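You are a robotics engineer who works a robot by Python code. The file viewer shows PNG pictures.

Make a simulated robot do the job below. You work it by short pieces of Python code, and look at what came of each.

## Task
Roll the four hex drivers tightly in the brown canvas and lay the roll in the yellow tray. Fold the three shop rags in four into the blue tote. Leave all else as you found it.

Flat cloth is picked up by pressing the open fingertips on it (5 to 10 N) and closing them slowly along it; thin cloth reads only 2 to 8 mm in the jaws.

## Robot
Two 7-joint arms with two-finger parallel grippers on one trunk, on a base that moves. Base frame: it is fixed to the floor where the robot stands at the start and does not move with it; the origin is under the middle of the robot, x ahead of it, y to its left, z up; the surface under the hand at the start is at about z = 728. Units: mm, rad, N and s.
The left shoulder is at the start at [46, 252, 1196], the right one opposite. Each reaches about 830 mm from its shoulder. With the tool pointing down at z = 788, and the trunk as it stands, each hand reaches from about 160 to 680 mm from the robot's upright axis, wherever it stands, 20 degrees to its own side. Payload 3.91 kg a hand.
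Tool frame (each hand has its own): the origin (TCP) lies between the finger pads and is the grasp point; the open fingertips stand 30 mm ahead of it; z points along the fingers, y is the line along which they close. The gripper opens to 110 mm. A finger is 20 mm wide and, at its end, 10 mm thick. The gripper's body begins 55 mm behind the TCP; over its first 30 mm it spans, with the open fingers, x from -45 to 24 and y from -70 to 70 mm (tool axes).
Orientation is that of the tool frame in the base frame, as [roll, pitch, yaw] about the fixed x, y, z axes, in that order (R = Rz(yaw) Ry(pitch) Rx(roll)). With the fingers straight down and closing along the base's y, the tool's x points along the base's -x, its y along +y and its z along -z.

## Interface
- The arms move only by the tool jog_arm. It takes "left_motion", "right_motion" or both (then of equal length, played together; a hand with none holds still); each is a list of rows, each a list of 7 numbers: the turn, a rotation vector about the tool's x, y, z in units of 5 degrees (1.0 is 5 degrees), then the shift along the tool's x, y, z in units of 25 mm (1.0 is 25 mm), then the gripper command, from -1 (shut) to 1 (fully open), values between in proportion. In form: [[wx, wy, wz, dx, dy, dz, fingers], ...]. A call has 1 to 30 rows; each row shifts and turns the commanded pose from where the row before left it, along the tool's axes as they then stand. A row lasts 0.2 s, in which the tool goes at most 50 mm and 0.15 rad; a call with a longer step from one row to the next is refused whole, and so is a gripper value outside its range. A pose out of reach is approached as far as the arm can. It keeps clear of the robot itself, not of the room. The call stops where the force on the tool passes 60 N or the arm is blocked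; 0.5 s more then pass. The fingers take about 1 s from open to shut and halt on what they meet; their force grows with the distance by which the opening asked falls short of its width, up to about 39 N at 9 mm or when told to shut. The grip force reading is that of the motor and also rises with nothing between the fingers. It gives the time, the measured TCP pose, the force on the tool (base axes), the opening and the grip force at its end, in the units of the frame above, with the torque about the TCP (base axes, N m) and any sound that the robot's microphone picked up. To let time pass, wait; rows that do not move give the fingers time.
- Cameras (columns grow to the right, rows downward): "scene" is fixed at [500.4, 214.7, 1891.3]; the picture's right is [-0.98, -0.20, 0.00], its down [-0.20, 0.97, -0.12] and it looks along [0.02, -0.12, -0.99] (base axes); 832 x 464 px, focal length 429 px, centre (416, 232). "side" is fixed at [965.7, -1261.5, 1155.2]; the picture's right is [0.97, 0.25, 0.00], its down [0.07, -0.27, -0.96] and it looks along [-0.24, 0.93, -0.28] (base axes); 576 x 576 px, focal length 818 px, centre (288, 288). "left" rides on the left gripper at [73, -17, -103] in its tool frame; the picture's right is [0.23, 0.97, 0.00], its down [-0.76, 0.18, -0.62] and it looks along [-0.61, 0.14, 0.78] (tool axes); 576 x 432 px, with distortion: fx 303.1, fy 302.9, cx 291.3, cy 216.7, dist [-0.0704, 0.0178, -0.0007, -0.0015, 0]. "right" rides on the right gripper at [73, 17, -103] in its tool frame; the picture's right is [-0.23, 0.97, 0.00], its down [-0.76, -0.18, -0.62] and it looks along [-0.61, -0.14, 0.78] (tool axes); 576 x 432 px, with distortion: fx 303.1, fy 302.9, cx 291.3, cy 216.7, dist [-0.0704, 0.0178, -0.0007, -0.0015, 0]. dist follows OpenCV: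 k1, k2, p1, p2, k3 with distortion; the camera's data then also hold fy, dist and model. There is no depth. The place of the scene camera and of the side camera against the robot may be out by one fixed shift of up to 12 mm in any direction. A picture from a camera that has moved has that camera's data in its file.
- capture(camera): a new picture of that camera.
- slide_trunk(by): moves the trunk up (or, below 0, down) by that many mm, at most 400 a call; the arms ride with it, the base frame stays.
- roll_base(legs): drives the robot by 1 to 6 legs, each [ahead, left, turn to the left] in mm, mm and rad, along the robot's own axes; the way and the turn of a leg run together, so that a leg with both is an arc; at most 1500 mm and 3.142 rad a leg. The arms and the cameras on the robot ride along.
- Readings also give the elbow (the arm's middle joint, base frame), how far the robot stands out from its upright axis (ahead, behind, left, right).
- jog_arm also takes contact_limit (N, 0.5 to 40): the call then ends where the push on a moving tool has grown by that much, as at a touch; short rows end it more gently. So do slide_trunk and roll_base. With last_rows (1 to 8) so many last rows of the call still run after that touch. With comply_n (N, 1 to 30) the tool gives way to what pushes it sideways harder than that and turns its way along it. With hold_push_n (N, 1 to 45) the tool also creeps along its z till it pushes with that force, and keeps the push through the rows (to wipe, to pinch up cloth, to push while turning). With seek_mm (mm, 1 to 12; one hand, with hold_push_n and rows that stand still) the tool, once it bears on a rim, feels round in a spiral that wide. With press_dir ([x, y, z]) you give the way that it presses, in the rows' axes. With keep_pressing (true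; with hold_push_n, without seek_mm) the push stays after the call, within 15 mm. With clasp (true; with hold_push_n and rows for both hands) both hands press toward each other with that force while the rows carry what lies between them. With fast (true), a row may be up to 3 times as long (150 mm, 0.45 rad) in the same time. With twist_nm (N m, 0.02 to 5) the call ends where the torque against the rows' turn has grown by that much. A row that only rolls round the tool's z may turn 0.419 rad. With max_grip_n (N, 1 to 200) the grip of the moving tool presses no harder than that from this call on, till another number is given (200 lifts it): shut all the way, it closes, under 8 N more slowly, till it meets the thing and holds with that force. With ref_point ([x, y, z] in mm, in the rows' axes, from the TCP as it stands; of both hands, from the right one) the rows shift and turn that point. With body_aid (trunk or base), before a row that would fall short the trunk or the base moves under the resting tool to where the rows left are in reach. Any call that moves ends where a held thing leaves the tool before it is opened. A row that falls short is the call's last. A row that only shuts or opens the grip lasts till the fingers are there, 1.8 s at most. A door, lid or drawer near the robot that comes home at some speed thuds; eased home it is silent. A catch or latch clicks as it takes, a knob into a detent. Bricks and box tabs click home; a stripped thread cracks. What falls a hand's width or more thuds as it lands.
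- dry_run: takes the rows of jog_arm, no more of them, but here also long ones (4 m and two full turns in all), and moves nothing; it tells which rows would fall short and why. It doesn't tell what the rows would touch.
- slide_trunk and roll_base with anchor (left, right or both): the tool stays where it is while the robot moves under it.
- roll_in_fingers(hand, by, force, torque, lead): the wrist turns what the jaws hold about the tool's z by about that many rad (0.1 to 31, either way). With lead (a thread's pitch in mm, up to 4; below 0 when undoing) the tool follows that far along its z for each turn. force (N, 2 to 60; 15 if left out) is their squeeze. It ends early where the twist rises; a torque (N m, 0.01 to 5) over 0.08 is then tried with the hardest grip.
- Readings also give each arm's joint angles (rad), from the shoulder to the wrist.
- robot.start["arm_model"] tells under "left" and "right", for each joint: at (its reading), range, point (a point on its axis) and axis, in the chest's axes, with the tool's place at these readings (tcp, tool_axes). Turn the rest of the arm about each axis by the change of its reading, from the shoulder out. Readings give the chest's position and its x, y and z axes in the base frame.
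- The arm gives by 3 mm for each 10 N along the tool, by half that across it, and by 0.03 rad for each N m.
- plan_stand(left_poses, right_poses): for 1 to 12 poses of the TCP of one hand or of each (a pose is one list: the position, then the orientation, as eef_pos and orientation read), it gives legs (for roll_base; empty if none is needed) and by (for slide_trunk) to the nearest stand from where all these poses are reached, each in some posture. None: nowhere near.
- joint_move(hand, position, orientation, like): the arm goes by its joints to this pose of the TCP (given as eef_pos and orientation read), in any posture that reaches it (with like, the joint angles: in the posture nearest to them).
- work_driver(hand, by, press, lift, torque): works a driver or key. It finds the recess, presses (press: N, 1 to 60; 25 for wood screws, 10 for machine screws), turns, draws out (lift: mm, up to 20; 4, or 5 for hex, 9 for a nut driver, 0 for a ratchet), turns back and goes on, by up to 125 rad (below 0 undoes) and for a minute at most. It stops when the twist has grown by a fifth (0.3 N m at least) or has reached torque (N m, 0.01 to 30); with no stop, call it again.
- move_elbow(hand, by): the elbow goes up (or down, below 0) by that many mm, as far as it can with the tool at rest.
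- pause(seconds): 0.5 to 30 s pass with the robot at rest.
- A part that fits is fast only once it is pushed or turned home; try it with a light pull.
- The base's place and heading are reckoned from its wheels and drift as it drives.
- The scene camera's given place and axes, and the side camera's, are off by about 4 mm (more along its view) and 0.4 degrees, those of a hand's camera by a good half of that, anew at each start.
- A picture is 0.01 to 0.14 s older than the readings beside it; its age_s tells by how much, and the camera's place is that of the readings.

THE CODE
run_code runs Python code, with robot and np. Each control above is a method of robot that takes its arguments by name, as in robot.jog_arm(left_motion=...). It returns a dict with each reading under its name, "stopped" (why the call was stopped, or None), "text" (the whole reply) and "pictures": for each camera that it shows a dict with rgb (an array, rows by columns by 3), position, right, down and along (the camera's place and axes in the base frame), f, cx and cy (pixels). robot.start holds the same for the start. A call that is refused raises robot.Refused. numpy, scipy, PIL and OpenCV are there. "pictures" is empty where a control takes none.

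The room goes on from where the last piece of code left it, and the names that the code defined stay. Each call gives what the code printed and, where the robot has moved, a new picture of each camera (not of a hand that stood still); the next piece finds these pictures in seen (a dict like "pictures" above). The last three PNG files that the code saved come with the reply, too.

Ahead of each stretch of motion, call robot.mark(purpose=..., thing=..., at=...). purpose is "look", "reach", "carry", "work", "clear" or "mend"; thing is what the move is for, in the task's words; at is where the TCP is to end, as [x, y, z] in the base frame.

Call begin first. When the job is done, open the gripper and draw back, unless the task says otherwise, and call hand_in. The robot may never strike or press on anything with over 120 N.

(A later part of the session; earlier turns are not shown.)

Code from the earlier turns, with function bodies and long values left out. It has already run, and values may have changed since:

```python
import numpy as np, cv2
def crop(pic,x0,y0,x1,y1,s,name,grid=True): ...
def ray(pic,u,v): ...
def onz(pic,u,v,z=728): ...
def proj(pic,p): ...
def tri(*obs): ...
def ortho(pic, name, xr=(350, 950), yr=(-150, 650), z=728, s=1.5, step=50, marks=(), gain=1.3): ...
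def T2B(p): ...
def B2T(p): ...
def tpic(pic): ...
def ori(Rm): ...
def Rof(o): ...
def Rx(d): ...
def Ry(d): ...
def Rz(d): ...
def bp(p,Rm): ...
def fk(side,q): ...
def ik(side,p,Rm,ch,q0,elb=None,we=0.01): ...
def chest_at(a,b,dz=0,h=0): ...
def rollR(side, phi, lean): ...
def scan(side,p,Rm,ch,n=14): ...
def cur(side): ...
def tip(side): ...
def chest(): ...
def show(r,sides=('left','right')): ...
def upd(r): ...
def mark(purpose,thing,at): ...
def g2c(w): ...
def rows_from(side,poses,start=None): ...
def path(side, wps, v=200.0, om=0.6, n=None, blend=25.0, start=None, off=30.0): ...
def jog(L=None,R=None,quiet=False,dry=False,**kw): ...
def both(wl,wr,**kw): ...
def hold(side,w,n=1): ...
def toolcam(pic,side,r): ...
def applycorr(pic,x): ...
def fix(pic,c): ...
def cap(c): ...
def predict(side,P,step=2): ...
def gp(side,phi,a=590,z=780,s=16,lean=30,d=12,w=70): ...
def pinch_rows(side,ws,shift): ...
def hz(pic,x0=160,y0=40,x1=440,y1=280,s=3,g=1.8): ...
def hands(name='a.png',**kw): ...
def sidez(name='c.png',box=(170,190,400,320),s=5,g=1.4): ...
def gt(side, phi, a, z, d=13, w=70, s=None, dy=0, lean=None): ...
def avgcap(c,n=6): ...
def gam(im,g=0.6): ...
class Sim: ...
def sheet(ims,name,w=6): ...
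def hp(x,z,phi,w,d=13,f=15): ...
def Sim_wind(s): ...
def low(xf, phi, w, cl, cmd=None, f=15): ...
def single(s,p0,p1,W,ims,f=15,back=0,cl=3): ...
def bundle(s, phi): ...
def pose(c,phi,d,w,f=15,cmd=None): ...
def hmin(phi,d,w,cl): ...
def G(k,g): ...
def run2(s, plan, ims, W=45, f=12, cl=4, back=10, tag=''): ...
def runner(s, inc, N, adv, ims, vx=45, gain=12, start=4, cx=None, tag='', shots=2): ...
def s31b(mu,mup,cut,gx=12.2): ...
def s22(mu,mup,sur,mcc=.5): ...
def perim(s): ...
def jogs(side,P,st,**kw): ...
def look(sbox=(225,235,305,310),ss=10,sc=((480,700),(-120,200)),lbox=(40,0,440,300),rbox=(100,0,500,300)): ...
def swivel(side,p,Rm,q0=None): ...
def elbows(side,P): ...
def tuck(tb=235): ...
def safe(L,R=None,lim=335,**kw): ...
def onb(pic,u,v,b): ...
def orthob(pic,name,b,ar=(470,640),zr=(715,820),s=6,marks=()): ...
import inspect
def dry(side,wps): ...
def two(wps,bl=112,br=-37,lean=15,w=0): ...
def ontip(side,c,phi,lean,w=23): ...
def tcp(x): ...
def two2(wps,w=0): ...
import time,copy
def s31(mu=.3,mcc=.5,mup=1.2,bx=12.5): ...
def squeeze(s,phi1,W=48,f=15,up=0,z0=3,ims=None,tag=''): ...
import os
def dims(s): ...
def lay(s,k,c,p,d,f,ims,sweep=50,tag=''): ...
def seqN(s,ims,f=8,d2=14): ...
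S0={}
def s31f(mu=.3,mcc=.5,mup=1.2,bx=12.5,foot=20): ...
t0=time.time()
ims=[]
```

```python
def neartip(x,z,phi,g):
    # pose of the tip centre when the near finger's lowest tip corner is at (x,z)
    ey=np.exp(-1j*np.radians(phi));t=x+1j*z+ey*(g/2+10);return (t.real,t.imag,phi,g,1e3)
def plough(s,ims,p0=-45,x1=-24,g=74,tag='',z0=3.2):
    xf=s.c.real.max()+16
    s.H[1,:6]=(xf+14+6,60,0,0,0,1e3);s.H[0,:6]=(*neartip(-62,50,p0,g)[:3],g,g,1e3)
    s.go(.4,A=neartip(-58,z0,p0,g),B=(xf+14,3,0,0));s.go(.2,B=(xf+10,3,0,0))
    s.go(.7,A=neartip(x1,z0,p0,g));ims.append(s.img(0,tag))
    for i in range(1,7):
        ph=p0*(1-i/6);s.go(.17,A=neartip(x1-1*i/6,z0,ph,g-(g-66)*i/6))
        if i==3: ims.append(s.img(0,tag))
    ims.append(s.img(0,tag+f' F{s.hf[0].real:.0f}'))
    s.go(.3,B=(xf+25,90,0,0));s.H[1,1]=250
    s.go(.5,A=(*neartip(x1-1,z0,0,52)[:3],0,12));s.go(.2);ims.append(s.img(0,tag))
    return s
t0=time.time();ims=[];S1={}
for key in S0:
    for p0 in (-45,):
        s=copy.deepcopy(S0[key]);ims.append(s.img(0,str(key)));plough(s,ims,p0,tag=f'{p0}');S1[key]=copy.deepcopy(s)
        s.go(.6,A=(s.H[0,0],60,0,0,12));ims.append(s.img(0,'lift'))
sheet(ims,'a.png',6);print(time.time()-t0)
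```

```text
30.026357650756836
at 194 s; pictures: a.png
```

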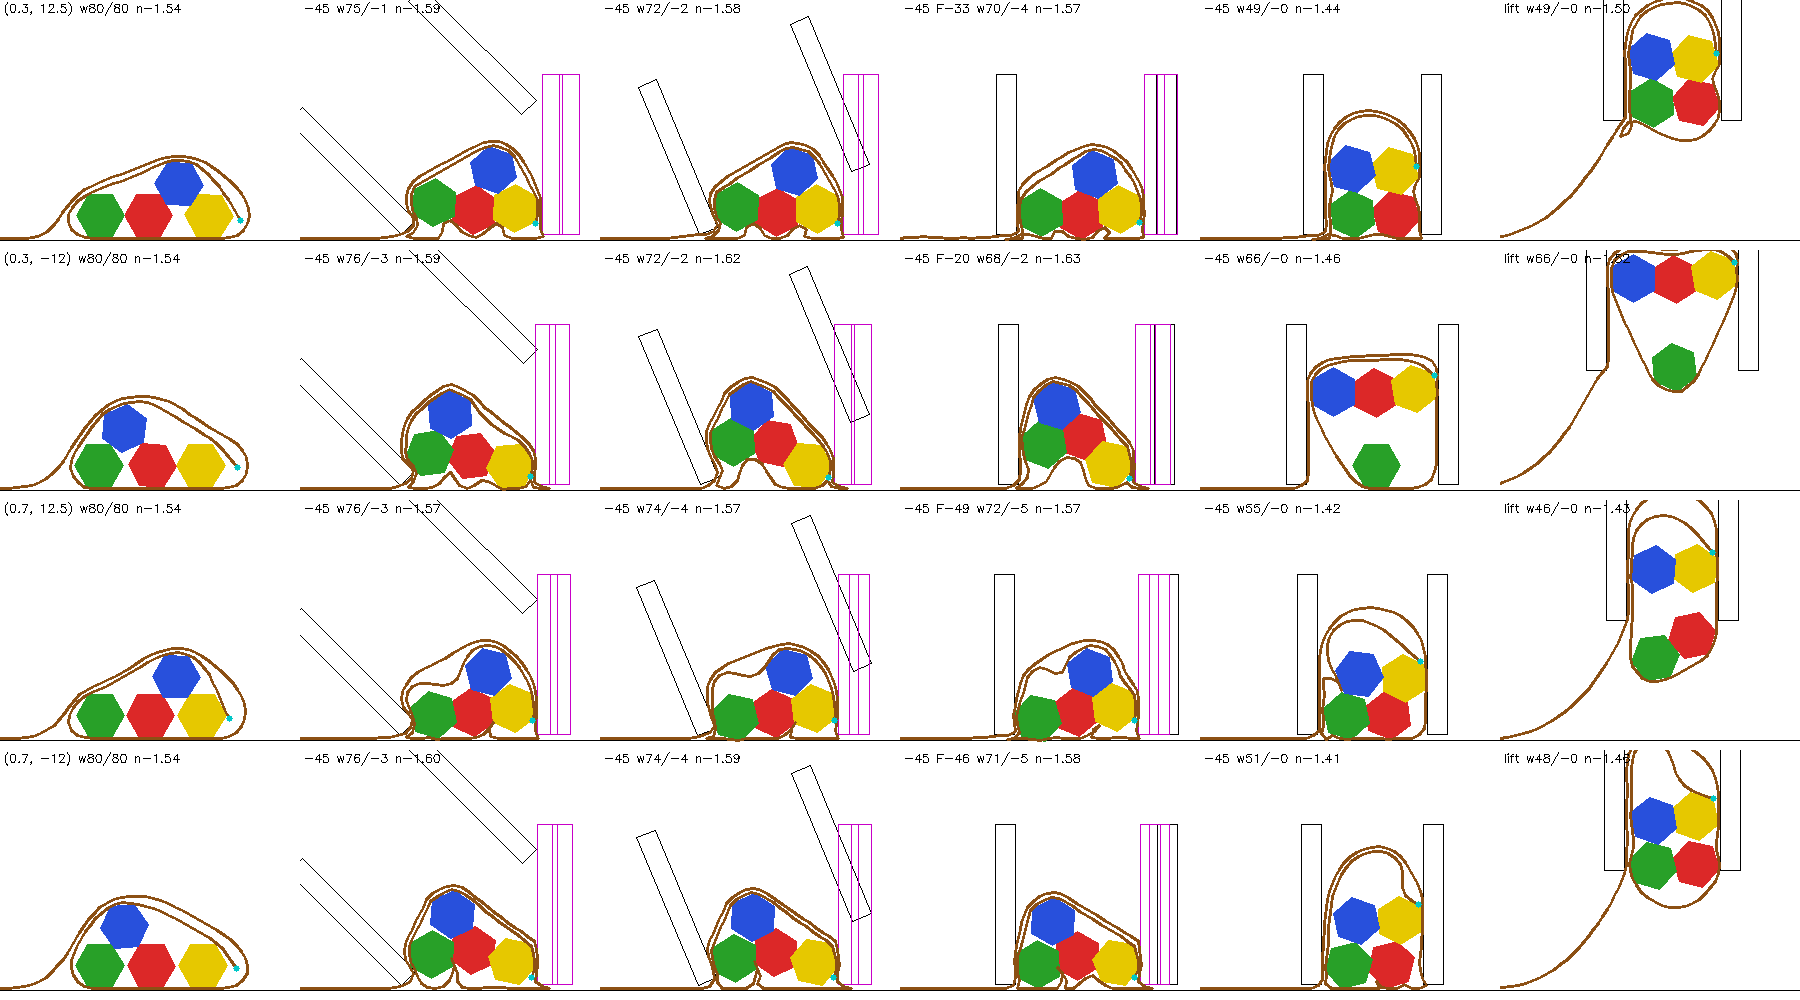

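```python
def s22T(mu=.3,mcc=.5,mup=1.2,far=0):
    s=Sim(mu,mu,mu_cc=mcc,mu_p=mup)
    P=np.array([[31+far*.6,22],[30+far*.6,8],[27.5,12],[27,35],[20,46],[-20,46],[-27.5,35],[-27.5,10],[-20,1],[26+far,1],[34+far,8],[34+far*.6,26],[30,38],[21,48.6],[-21,48.6],[-32,35],[-45,8],[-58,1],[-300,1.]])
    P=P[2:];P[0]=[28+far*.6,6]
    L=np.r_[0,np.cumsum(np.linalg.norm(np.diff(P,axis=0),axis=1))];u=np.arange(s.n)*s.h
    s.x=np.interp(u,L,P[:,0])+1j*np.interp(u,L,P[:,1]);s.x=s.x;s.go(.3);return s
def seqM(s,ims,f=12,d2=16,third=True):
    x=s.c.real.mean();c=complex(x,23);d=20
    s.H[0,:6]=(*pose(c,0,-40,78)[:3],78,78,f);s.go(.4,A=pose(c,0,d,78,f));s.go(.7,A=pose(c,0,d,0,f));ims.append(s.img(x,'G1'))
    for m in range(1,6):
        p=45*max(0,m-1)/4;c=complex(x,23+37*min(1,m/3));s.go(.2,A=pose(c,p,d,0,f))
    ims.append(s.img(x,'turn'))
    s.H[1,:6]=(*pose(c,-45,-50,76)[:3],76,76,f);s.go(.4,B=pose(c,-45,d2,76,f));s.go(.6,B=pose(c,-45,d2,0,f));ims.append(s.img(x,'G2'))
    s.go(.3,A=pose(c,45,d,70,f));s.go(.35,A=pose(c,45,-60,70,f));s.H[0,1]=250
    k=1
    if third:
        for m in range(1,6): s.go(.2,B=pose(c,-45+90*m/5,d2,0,f))
        ims.append(s.img(x,'turn2'))
        s.H[0,:6]=(*pose(c,-45,-50,76)[:3],76,76,f);s.go(.4,A=pose(c,-45,d2,76,f));s.go(.6,A=pose(c,-45,d2,0,f))
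        s.go(.3,B=pose(c,45,d2,70,f));s.go(.35,B=pose(c,45,-60,70,f));s.H[1,1]=250
        for m in range(1,4): s.go(.2,A=pose(c,-45+45*m/3,d2,0,f))
        lay(s,0,c,0,d2,f,ims)
    else:
        for m in range(1,5): s.go(.2,B=pose(c,-45+70*m/4,d2,0,f))
        ims.append(s.img(x,'turn2'));lay(s,1,c,25,d2,f,ims)
t0=time.time();ims=[]
for mu,far,th in ((.3,0,True),(.7,0,True),(.3,14,True),(.7,14,False),(.5,6,False)):
    seqM(s22T(mu,far=far),ims,third=th)
sheet(ims,'a.png',6);print(time.time()-t0)
```

```text
95.8499903678894
at 194 s; pictures: a.png
```

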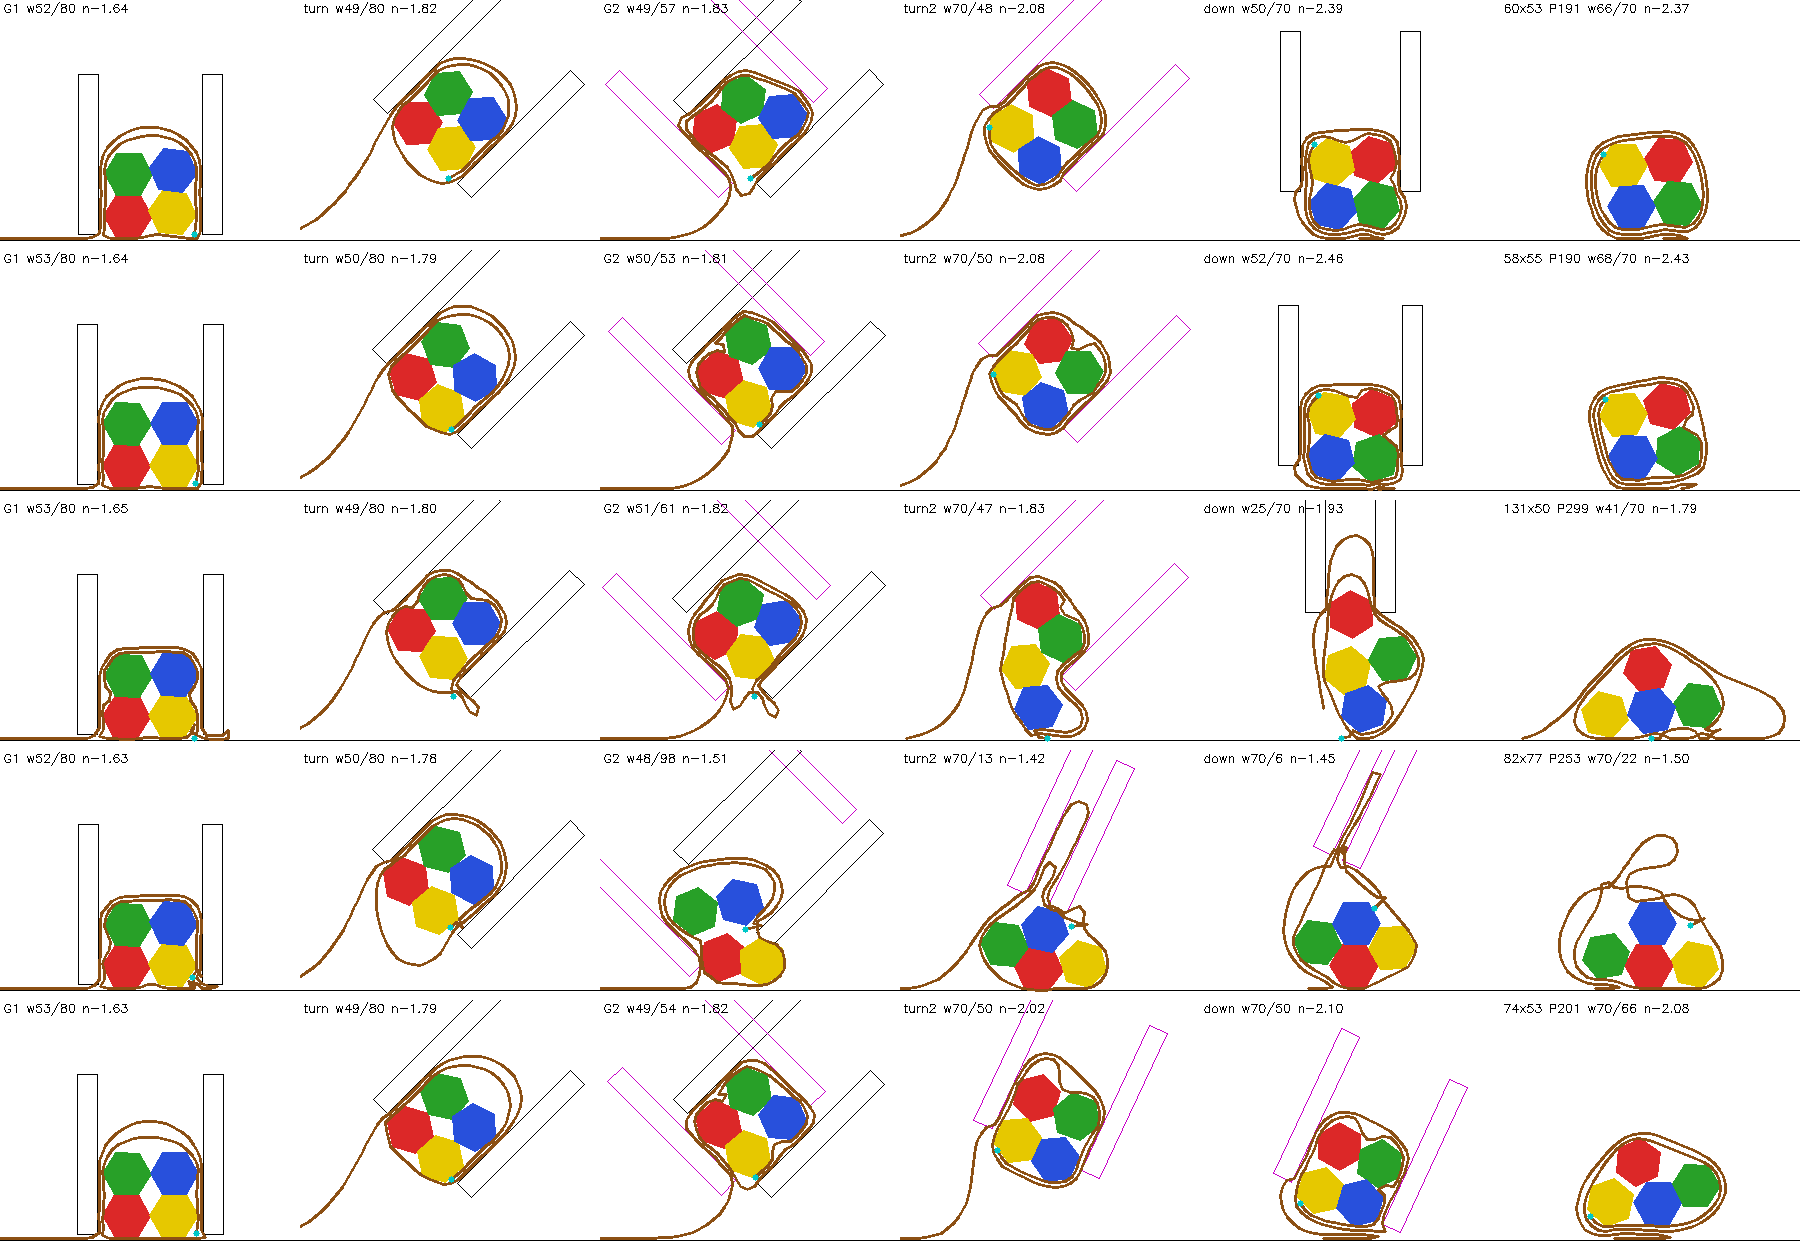

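```python
class SimP(Sim):
    pin=None
    def step(s,dt=2e-4):
        Sim.step(s,dt)
        if s.pin is not None:
            i,p=s.pin;f=(p-s.x[i])*1.0-0.002*s.v[i];s.v[i]+=f/4e-6*dt;s.T=.99*getattr(s,'T',0)+.01*abs(f)
    def pull(s,i,pts,v=150):
        p=s.x[i] if s.pin is None else s.pin[1]
        for q in pts:
            n=max(1,int(abs(q-p)/v/2e-4))
            for k in range(n): s.pin=(i,p+(q-p)*(k+1)/n);s.step()
            p=q
def s22f(mu=.3,mcc=.5,foot=30):
    s=SimP(mu,mu,mu_cc=mcc)
    P=np.array([[36+foot,3.4],[36,4.5],[28.5,15],[27,35],[20,46],[-20,46],[-28,35],[-28,10],[-20,1],[450,1.]])
    L=np.r_[0,np.cumsum(np.linalg.norm(np.diff(P,axis=0),axis=1))];u=np.arange(s.n)*s.h
    s.x=np.interp(u,L,P[:,0])+1j*np.interp(u,L,P[:,1]);s.go(.15);return s
def invol(L,th):
    # taut path round the corners of the wrap; th = direction of the free part
    C=[19+1j,30+10j,30+36j,21+48j,-21+48j];an=[np.angle(C[i+1]-C[i]) for i in range(4)];an[3]=np.pi
    used=0;k=0
    for i in range(4):
        if th>an[i]: used+=abs(C[i+1]-C[i]);k=i+1
    return C[k]+(L-used)*np.exp(1j*th)
t0=time.time();ims=[]
for mu,err in ((.3,-8),(.3,0),(.3,6),(.3,12),(.6,0),(.6,6)):
    s=s22f(mu,foot=22);i=105;L=s.x[i].real-19
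    s.pull(i,[invol(L-12,np.radians(a)) for a in (15,30,50,70)]+[invol(L+err,np.radians(90))],v=300);s.go(.1);ims.append(s.img(0,f'mu{mu} e{err} T{s.T:.1f}'))
    s.pull(i,[invol(L+err,np.radians(a)) for a in (105,120,135)],v=250);ims.append(s.img(0,f'T{s.T:.1f}'))
    s.pull(i,[invol(L+err,np.radians(a)) for a in (150,165,180)],v=250);ims.append(s.img(0,f'T{s.T:.1f}'))
    s.pull(i,[invol(L+err,np.radians(a)) for a in (190,197)],v=150);ims.append(s.img(0,f'T{s.T:.1f}'))
    s.pin=None;s.go(.4);ims.append(s.img(0,'free'))
sheet(ims,'a.png',5);print(time.time()-t0)
```

```text
50.774006605148315
at 194 s; pictures: a.png
```

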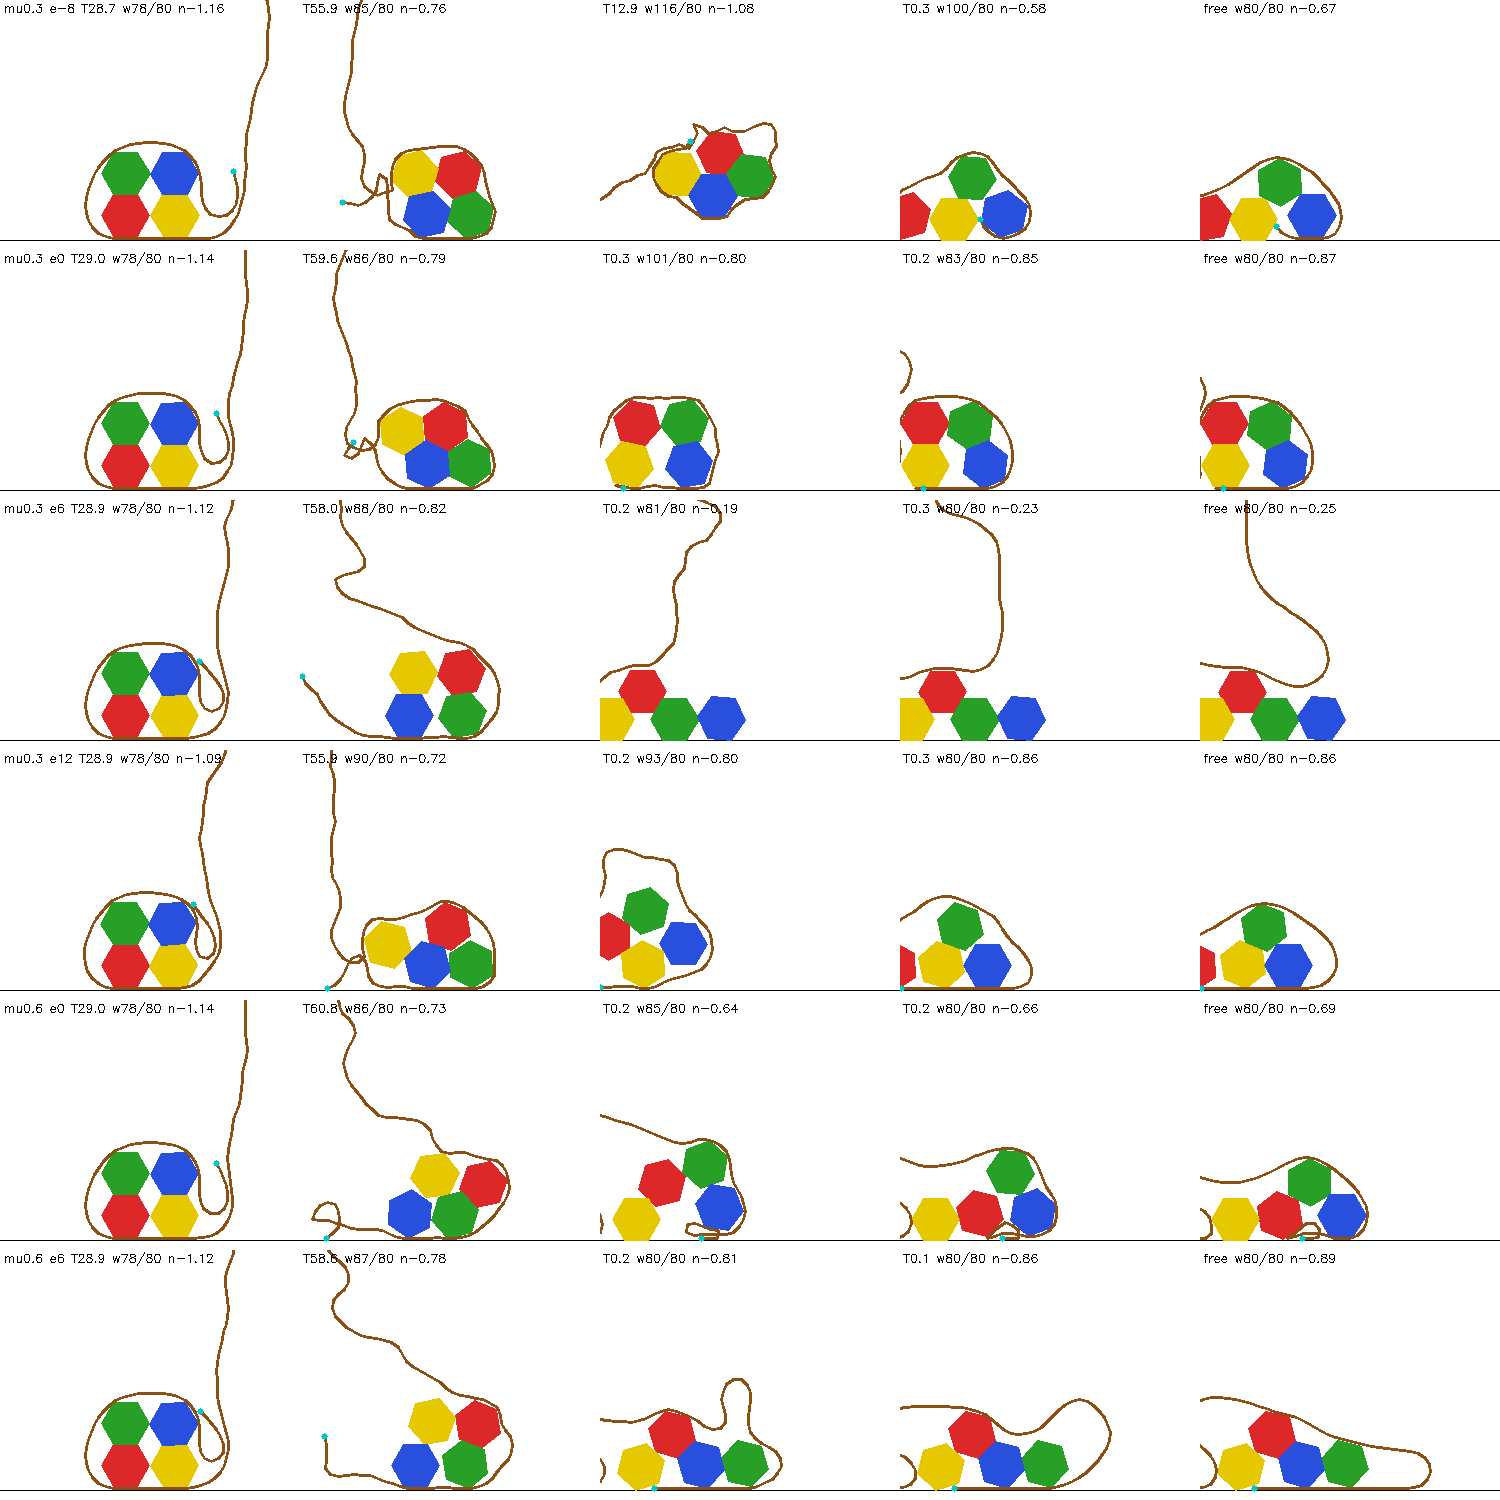

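```python
t0=time.time();ims=[]
for mu,err,foot in ((.3,-6,22),(.3,0,22),(.3,6,22),(.3,12,22),(.6,0,22),(.6,6,22),(.4,0,0),(.4,6,0)):
    s=s22f(mu,foot=foot);s.H[:,0]=1000;i=105;L=s.x[i].real-19
    s.pull(i,[invol(L-12,np.radians(a)) for a in (15,30,50,70)]+[invol(L+err,np.radians(90))],v=300);s.go(.1);ims.append(s.img(0,f'mu{mu} e{err} T{s.T:.1f}'))
    s.pull(i,[invol(L+err,np.radians(a)) for a in (105,120,135)],v=250);ims.append(s.img(0,f'T{s.T:.1f}'))
    s.pull(i,[invol(L+err,np.radians(a)) for a in (150,165,180)],v=250);ims.append(s.img(0,f'T{s.T:.1f}'))
    s.pull(i,[invol(L+err,np.radians(a)) for a in (190,197)],v=150);ims.append(s.img(0,f'T{s.T:.1f}'))
    s.pin=None;s.go(.4);ims.append(s.img(0,'free'))
ims=[x[110:] if False else np.vstack([x[:18],x[110:]]) for x in ims]
sheet(ims,'a.png',5);print(time.time()-t0)
```

```text
43.60843086242676
at 194 s; pictures: a.png
```

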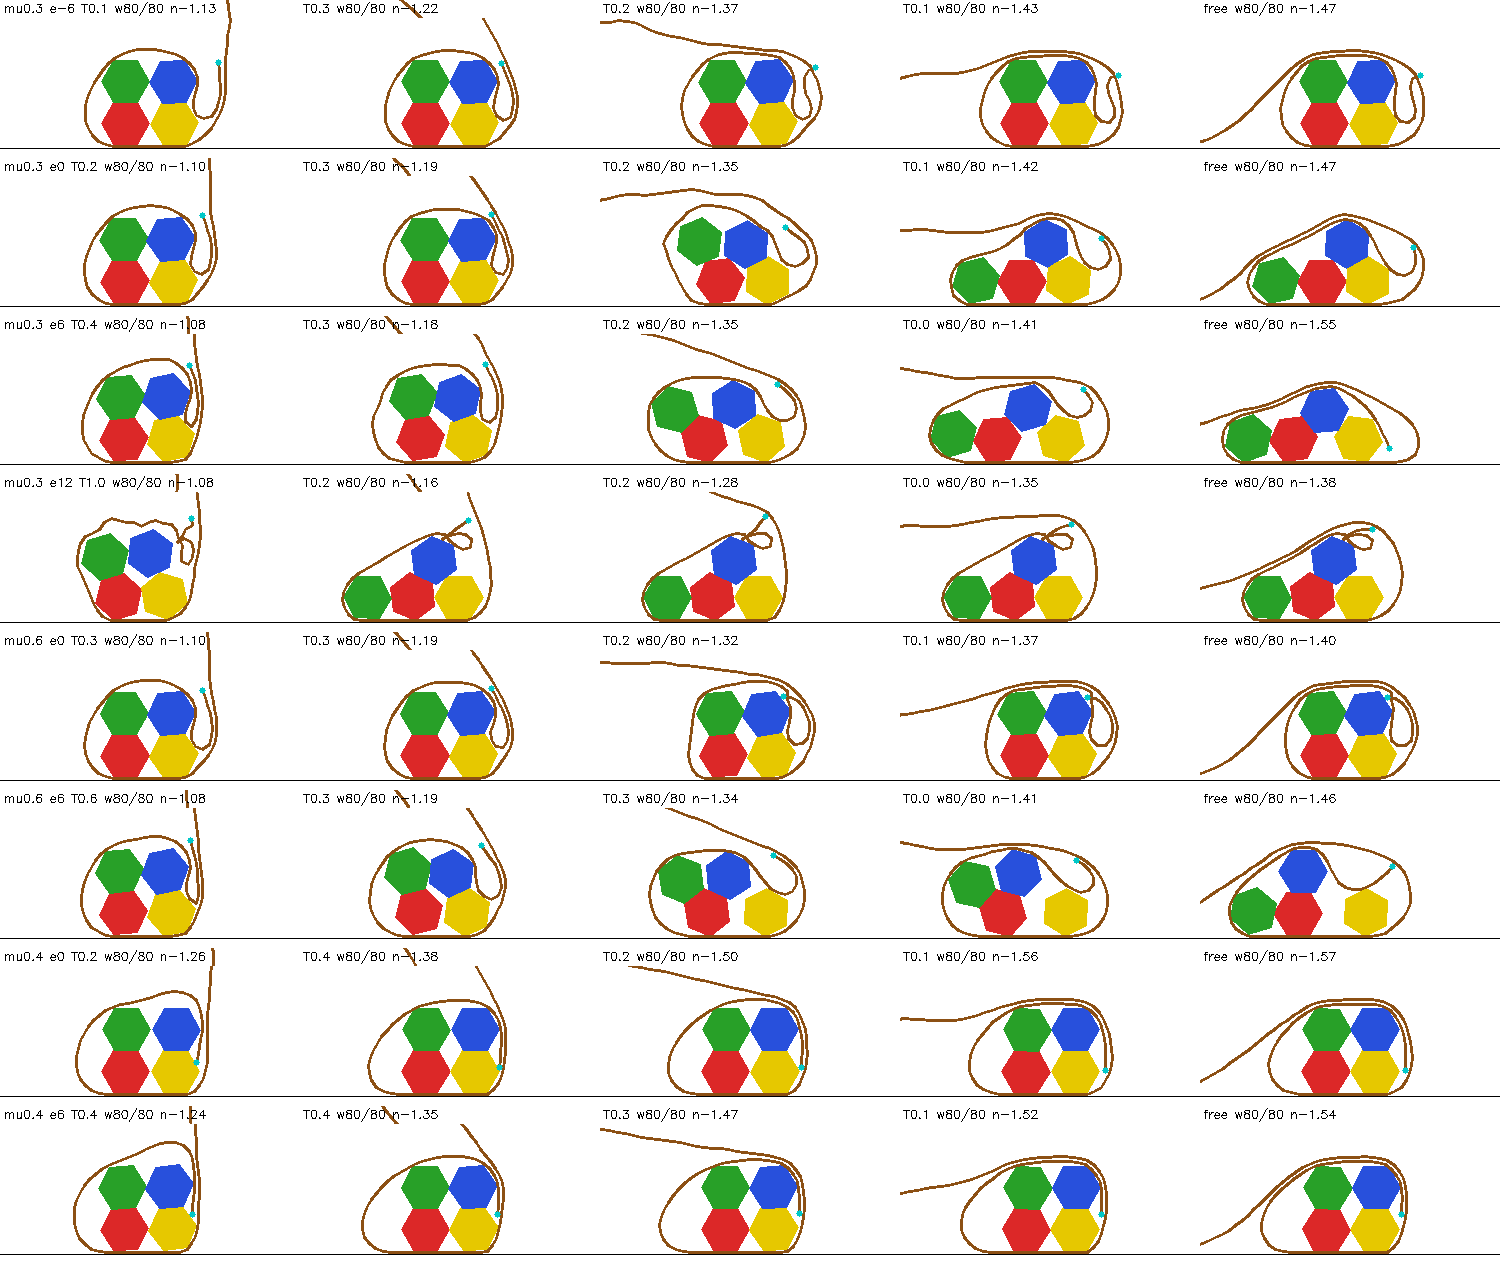

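```python
class SimQ(Sim):
    pins=()
    def step(s,dt=2e-4):
        Sim.step(s,dt)
        if len(s.pins):
            i=s.pins;f=(s.pp-s.x[i])*1.5-0.003*s.v[i];s.v[i]+=f/4e-6*dt;s.T=.99*getattr(s,'T',0)+.01*f.sum()
    def grab(s,idx): s.pins=np.array(idx);s.pp=s.x[s.pins].copy()
    def mv(s,pts,v=150):
        for q in pts:
            d=q-s.pp.mean();n=max(1,int(abs(d)/v/2e-4))
            for k in range(n): s.pp=s.pp+d/n;s.step()
def toQ(s):
    q=copy.deepcopy(s);q.__class__=SimQ;q.H[:,0]=1000;return q
def sling(s,ims,mode,tag=''):
    a=np.unwrap(np.angle(s.x-s.c.mean()));i=int(np.argmin(s.x.real[:50]))-2
    j=60+int(np.argmin(abs(s.x[60:]-s.x[i])));s.grab([i,j]);s.pp[1]=s.pp[0]+2.4*(s.pp[1]-s.pp[0])/abs(s.pp[1]-s.pp[0]);p=s.pp.mean()
    s.mv([p+10+40j,p+40+80j,p+50+135j]);s.go(.3);ims.append(s.img(p.real+50,tag+'hang'))
    x=p.real+50
    s.mv([x-15+118j,x-55+84j]);ims.append(s.img(x-40,'swept'))
    if mode=='back': s.mv([x-85+55j,x-100+22j],v=100)
    elif mode=='mid': s.mv([x-50+70j,x-45+58j],v=100)
    else: s.mv([x-35+74j,x+5+58j,x+30+32j],v=100)
    ims.append(s.img(s.c.real.mean(),'laid'));s.pins=();s.go(.5);ims.append(s.img(s.c.real.mean(),dims(s)));return s
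t0=time.time();ims=[];S2={}
for key in S0:
    for mode in ('back','fwd'): S2[key,mode]=sling(toQ(S0[key]),ims,mode,f'{key}')
ims=[np.vstack([x[:18],x[40:]]) for x in ims]
sheet(ims,'a.png',4);print(time.time()-t0)
```

```text
43.28830075263977
at 194 s; pictures: a.png
```

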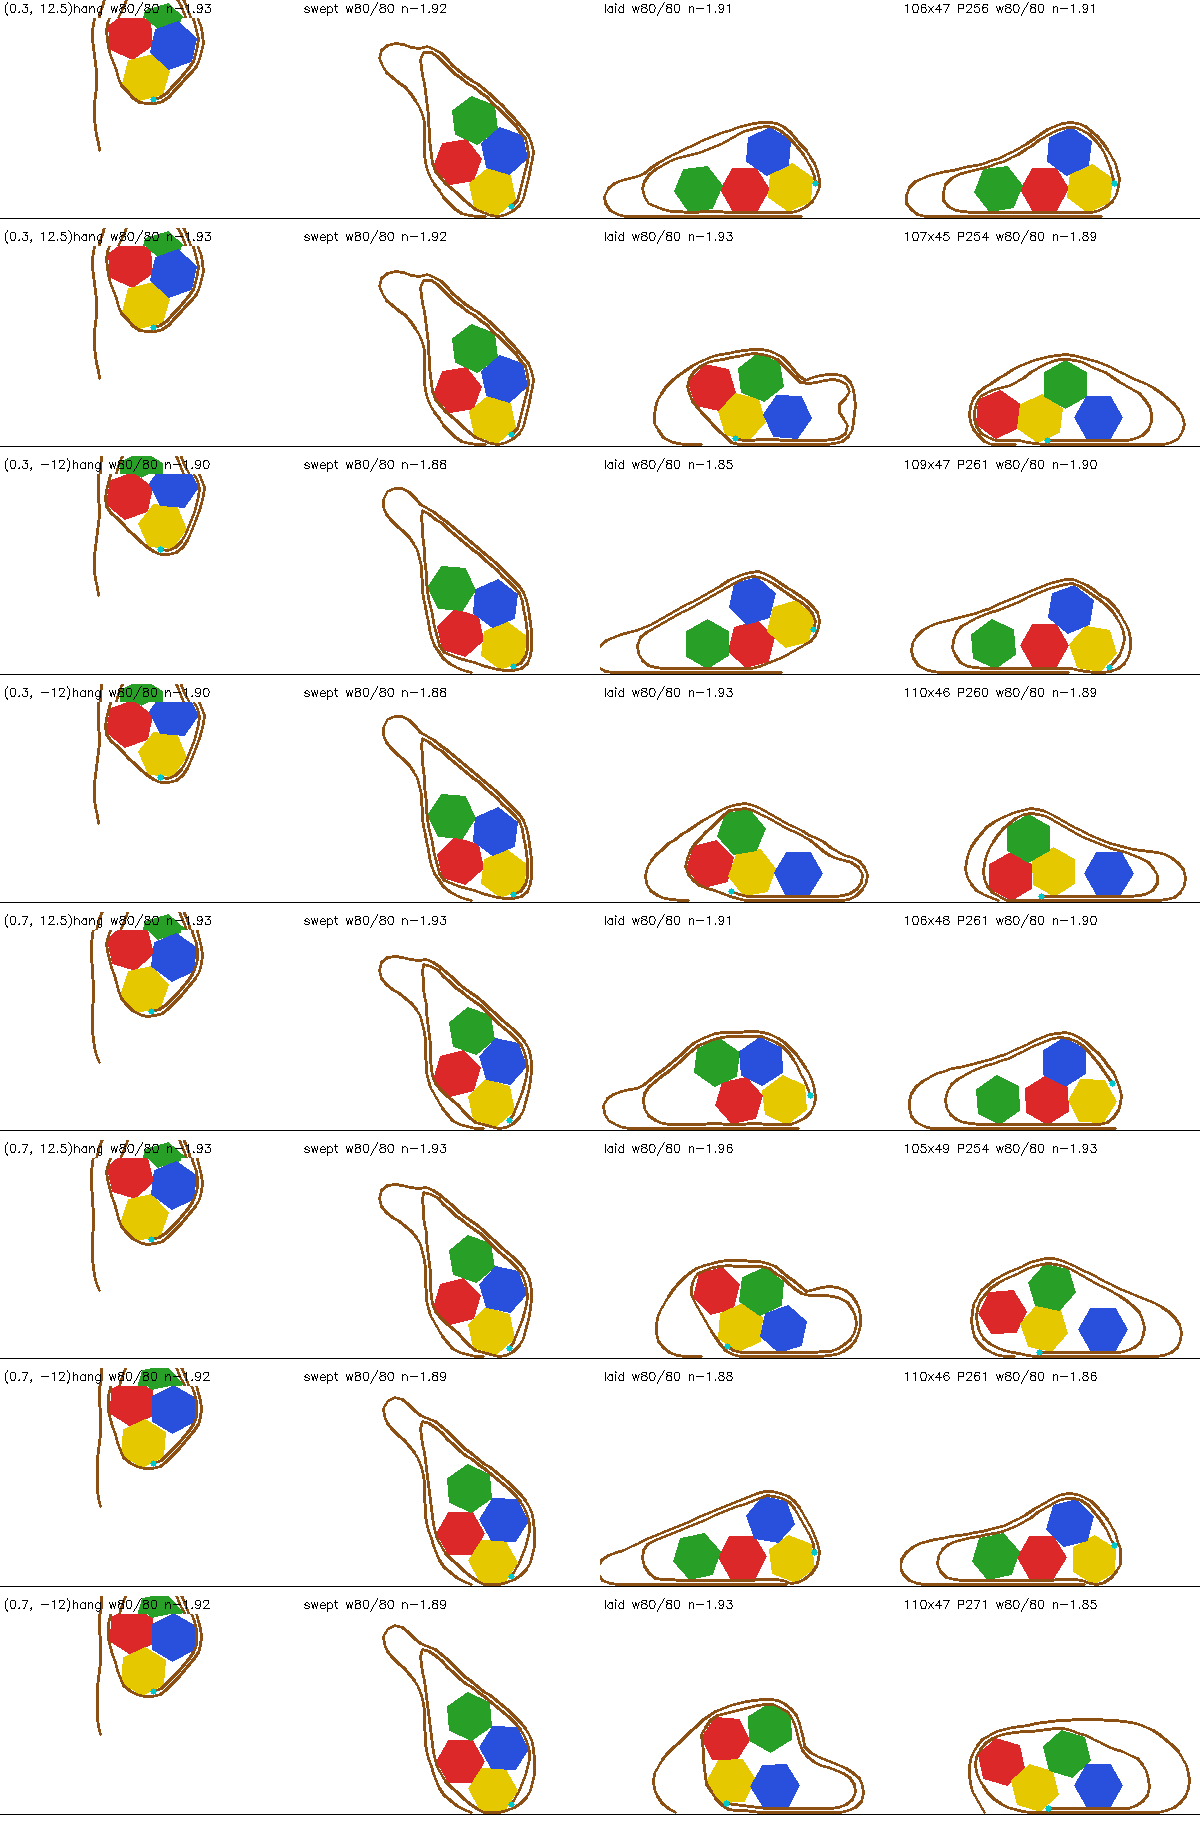

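```python
def fartip(x,z,phi,g,f=1e3,cmd=None):
    # far finger's outer tip corner at (x,z)
    ey=np.exp(-1j*np.radians(phi));t=x+1j*z-ey*(g/2+10);return (t.real,t.imag,phi,g if cmd is None else cmd,f)
def body(s):
    c=s.c.mean();m=(s.x.imag>6)&(abs(s.x-c)<75);return s.x[m]
def cinch(s,F=5,z0=3.4,g=100):
    b=body(s);xf=b.real.max()+13
    s.H[0,:6]=(*fartip(xf,70,0,g)[:3],g,g,1e3);s.Hv[0]=0;s.go(.4,A=fartip(xf,z0,0,g));s.hf[:]=0;x0=s.H[0,0]
    for k in range(300):
        s.Hv[0,:3]=(-60,0,0);s.H[0,3]=s.H[0,4]=g
        for _ in range(25): s.step()
        if s.hf[0].real>F: break
    s.Hv[0]=0;return s.H[0,0]+g/2+10
def grip(s,xo,f,z0=3.4):
    for k in range(160):
        w=s.H[0,3];s.H[0,4]=0;s.H[0,5]=f;s.Hv[0,:3]=(np.clip((fartip(xo,z0,0,w)[0]-s.H[0,0])*60,-80,80),0,0)
        for _ in range(25): s.step()
    s.Hv[0]=0
def tumble(s,xo,p1,f,z0=3.4,T=.9):
    n=int(T/.005)
    for k in range(n):
        p=p1*(k+1)/n;t=fartip(xo,z0,p,s.H[0,3]);s.Hv[0,:3]=np.clip((np.array(t[:3])-s.H[0,:3])/.01,-200,200)
        for _ in range(25): s.step()
    s.Hv[0]=0
def leave(s,xo,p1,z0=3.4):
    w=s.H[0,3]+14;t=fartip(xo,z0,p1,w);s.go(.25,A=(*t[:3],w,1e3))
    ax=1j*np.exp(-1j*np.radians(p1));s.go(.35,A=(t[0]+60*ax.real,t[1]+60*ax.imag,p1,w,1e3));s.H[0,0]=1000;s.go(.25)
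def wd(s):
    b=body(s);return f'{np.ptp(b.real):.0f}x{b.imag.max():.0f}'
def rollrun(s,ims,n=6,p1=55,f=12,F=5):
    s.grab([108])
    for k in range(n):
        xo=cinch(s,F);
        if k<2: ims.append(s.img(s.c.real.mean(),f'cinch{k}'))
        grip(s,xo,f);tumble(s,xo,p1,f)
        if k<2: ims.append(s.img(s.c.real.mean(),f'tumb{k}'))
        leave(s,xo,p1);ims.append(s.img(s.c.real.mean(),f'{k} {wd(s)} t{s.x[-1].real-s.c.real.mean():.0f}'))
    return s
t0=time.time();ims=[]
for mu,bx in ((.3,12.5),(.7,12.5),(.5,-12)):
    rollrun(toQ(s31f(mu,mcc=.35,bx=bx,foot=12)),ims,n=4)
ims=[np.vstack([x[:18],x[70:]]) for x in ims]
sheet(ims,'a.png',4);print(time.time()-t0)
```

```text
Traceback (most recent call last):
  File "code101", line 41, in <module>
    rollrun(toQ(s31f(mu,mcc=.35,bx=bx,foot=12)),ims,n=4)
    ~~~~~~~^^^^^^^^^^^^^^^^^^^^^^^^^^^^^^^^^^^^^^^^^^^^^
  File "code101", line 37, in rollrun
    leave(s,xo,p1);ims.append(s.img(s.c.real.mean(),f'{k} {wd(s)} t{s.x[-1].real-s.c.real.mean():.0f}'))
                                                           ~~^^^
  File "code101", line 29, in wd
    b=body(s);return f'{np.ptp(b.real):.0f}x{b.imag.max():.0f}'
                        ~~~~~~^^^^^^^^
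ValueError: zero-size array to reduction operation maximum which has no identity
at 194 s; pictures: none, as the robot has not moved
```

```python
print(len(ims));sheet([np.vstack([x[:18],x[70:]]) for x in ims],'a.png',4)
```

```text
6
at 194 s; pictures: a.png
```

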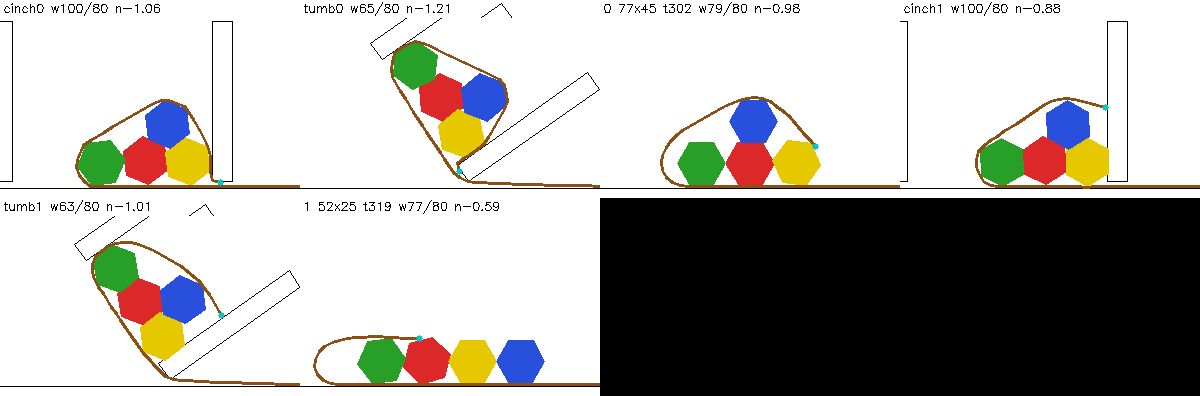

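```python
def rot_to(s,k,c0,c1,p0,p1,d,f,T,n=6):
    for m in range(1,n+1): s.go(T/n,**G(k,pose(c0+(c1-c0)*m/n,p0+(p1-p0)*m/n,d,0,f)))
def seqH(s,ims,f=30,f2=30,z0=2.3,tag='',full=True):
    s.H[1,0]=1000;b=body(s);xo=b.real.max()+13;g=100
    s.H[0,:6]=(*fartip(xo,70,0,g)[:3],g,g,1e3);s.Hv[0]=0;s.go(.4,A=fartip(xo,z0,0,g));
    s.go(.15,A=fartip(xo-5,z0,0,g));grip(s,xo-5,f,z0);x=s.H[0,0];ims.append(s.img(x,tag))
    d=13-z0;c=complex(x,13);s.go(.6,A=pose(c+25j,0,d,0,f));ims.append(s.img(x,'lift'))
    if not full: return s
    c1=complex(x,75);rot_to(s,0,c+25j,c1,0,90,d,f,.9);s.go(.2);ims.append(s.img(x,'turn'))
    d2=26;s.H[1,:6]=(*pose(c1,-90,-45,92)[:3],92,92,f2);s.go(.5,B=pose(c1,-90,d2,92,f2));s.go(.5,B=pose(c1,-90,d2,0,f2));ims.append(s.img(x,'G2'))
    s.go(.25,A=pose(c1,90,d,90,f));s.go(.3,A=pose(c1,90,-50,90,f));s.H[0,0]=1000
    rot_to(s,1,c1,c1,-90,0,d2,f2,.8);low=c1.imag-(s.c.imag.min()-16)
    s.go(.7,B=pose(x-40+1j*max(low,d2+5),0,d2,0,f2));ims.append(s.img(x-40,'down'))
    w=s.H[1,3];c2=x-40+1j*max(low,d2+5);s.go(.5,B=pose(c2,0,d2,w+14,f2));s.go(.4,B=pose(c2,0,-50,w+14,f2));s.H[1,0]=1000;s.go(.3);ims.append(s.img(s.c.real.mean(),dims(s)))
    return s
t0=time.time();ims=[]
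for mu,bx in ((.3,12.5),(.3,-12),(.5,12.5),(.7,-12),(1.,12.5)):
    seqH(s31(mu,mcc=.35,bx=bx),ims,tag=f'{mu} {bx}')
sheet(ims,'a.png',6);print(time.time()-t0)
```

```text
83.27858138084412
at 194 s; pictures: a.png
```

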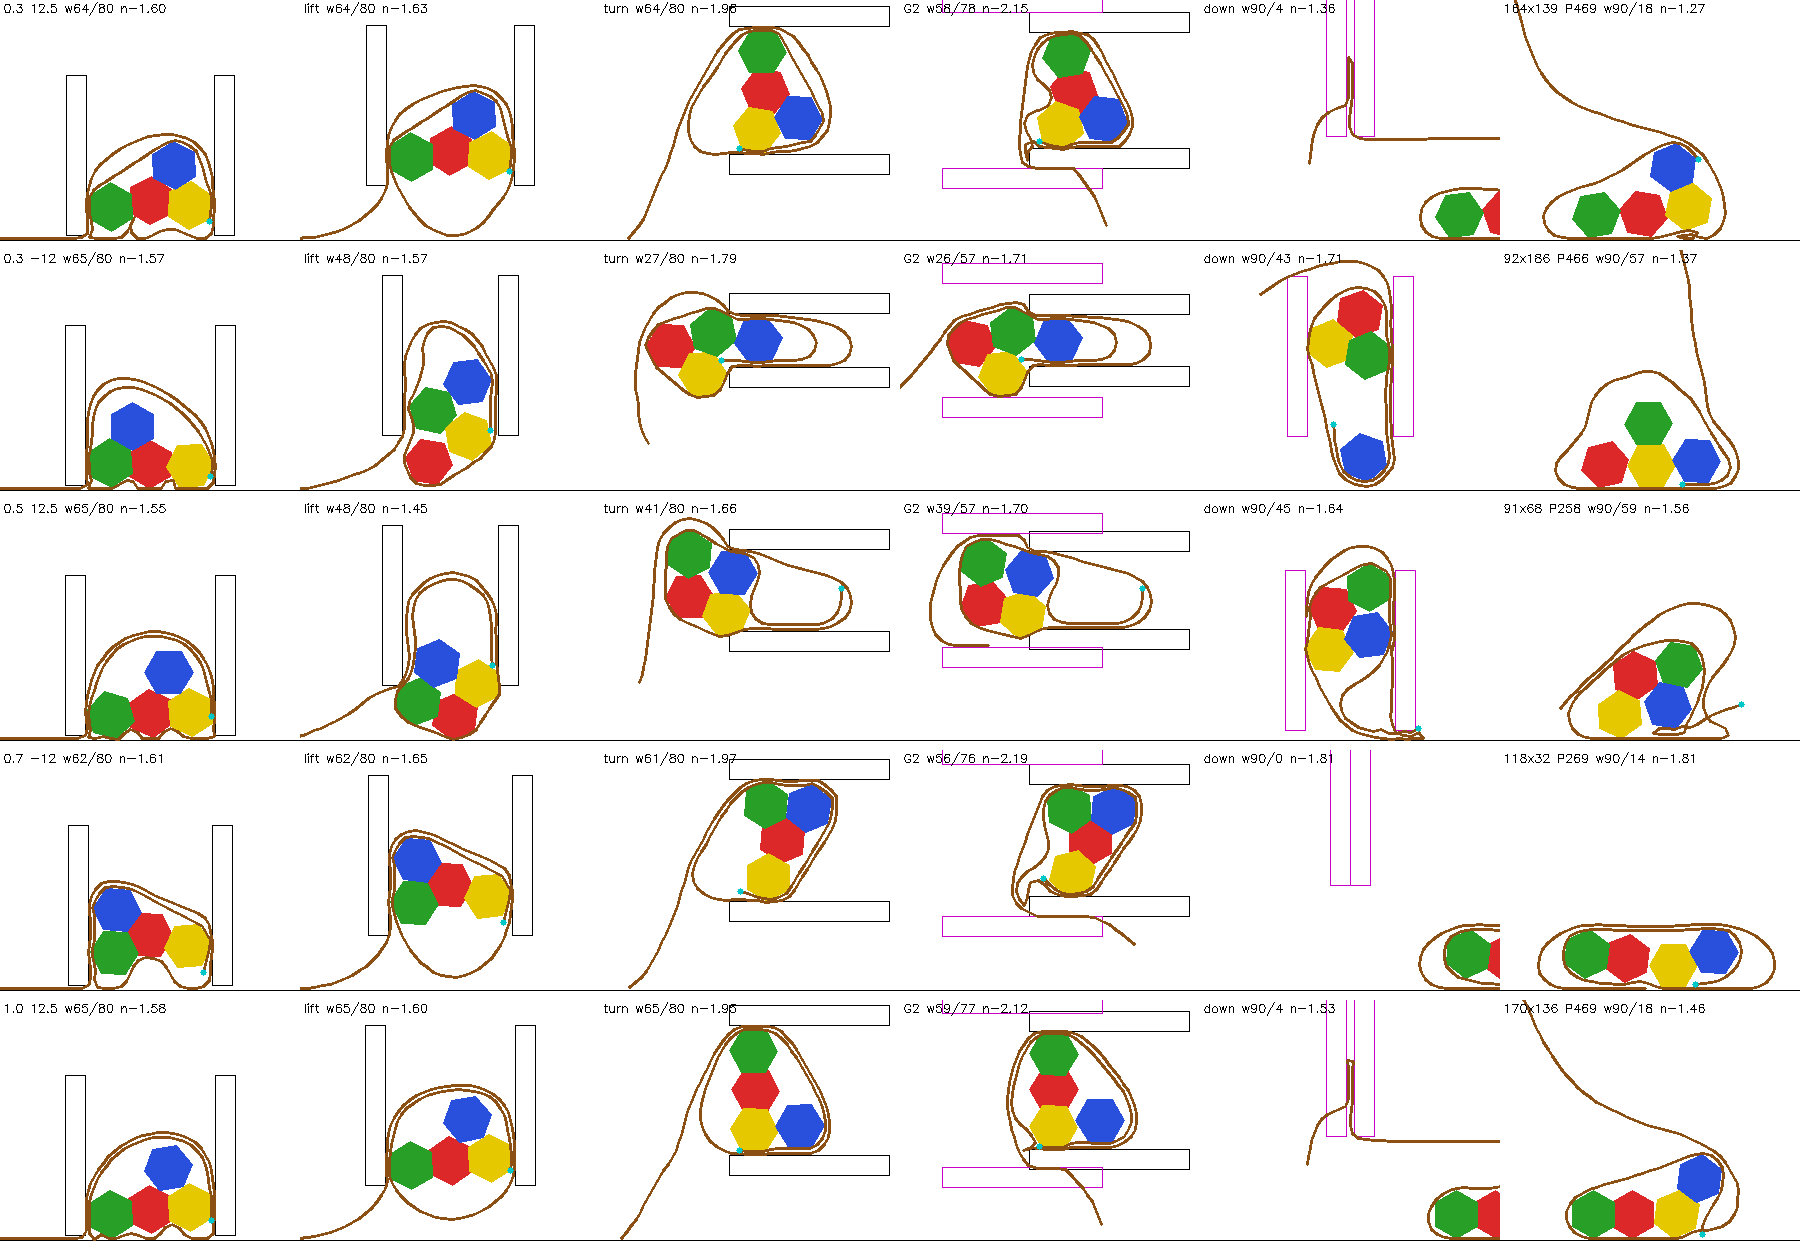

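```python
def stroke(s,inc,N,adv,vx=60,gain=12,start=6,back=0,ims=None):
    phi=-(90-inc);ey=np.exp(-1j*np.radians(phi));ez=-1j*ey
    cs=s.c[np.argmax((s.c*np.conj(ey)).real)];pt=cs+ey*15
    near=s.x[abs(s.x-s.c.mean())<50];hh=((near-pt)*np.conj(ey)).real.max()
    g=60;tp=pt+ez*start+ey*(g/2+10+max(hh,0)+3);s.H[0,:6]=(tp.real,tp.imag,phi,g,g,1e3);s.Hv[0]=0;s.hf[:]=0
    ti=np.tan(np.radians(inc));on=False
    for k in range(1500):
        Fz=s.hf[0].imag;on=on or Fz>.6*N
        v=vx if on else 0;low=s.H[0,1]-(g/2+10)*ey.imag
        vz=np.clip(gain*(Fz-N),-45,60)-v/2*ti
        if low<7: vz=max(vz,0)
        s.Hv[0,:3]=(v,vz,0) if on else (-40*ey.real,-40*ey.imag,0);s.H[0,3]=s.H[0,4]=g
        if not on: x0=s.H[0,0]
        for _ in range(25): s.step()
        if (s.H[0,0]-x0)/2>adv or (not on and low<7):break
    if ims is not None: ims.append(s.img(s.c.real.mean(),'end'))
    s.H[0,0]=1000;s.Hv[0]=0;s.go(.2)
def pipeline(mu,bx,inc,N,ims,foot=12,adv=36):
    s=toQ(s31f(mu,mcc=.35,bx=bx,foot=foot));k=0;row=[]
    while s.x[-1].real-s.c.real.mean()>105 and k<8:
        stroke(s,inc,N,adv);k+=1;row.append(s.img(s.c.real.mean(),f'{mu} i{inc} k{k} {wd(s)}'))
    row=(row+[row[-1]*0]*6)[:2]+[row[-1]]
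    s.grab([111]);xo=cinch(s,7,z0=4.5);row.append(s.img(s.c.real.mean(),'cinch '+wd(s)))
    s.go(.1,A=fartip(xo+5,4.5,0,100));s.H[0,0]=1000;s.pins=();s.go(.3);row.append(s.img(s.c.real.mean(),'free '+wd(s)))
    k=0
    while s.x[-1].real-s.c.real.mean()>12 and k<4: stroke(s,inc,N,min(adv,s.x[-1].real-s.c.real.mean()-4));k+=1
    row.append(s.img(s.c.real.mean(),f'k{k} '+dims(s)));ims+=row;return s
t0=time.time();ims=[];FIN={}
for a in ((.3,12.5,22,4),(.7,12.5,22,4),(.5,-12,22,4),(.5,12.5,32,4)):
    FIN[a]=pipeline(*a,ims)
sheet([np.vstack([x[:18],x[90:]]) for x in ims],'a.png',6);print(time.time()-t0)
```

```text
161.3785982131958
at 194 s; pictures: a.png
```

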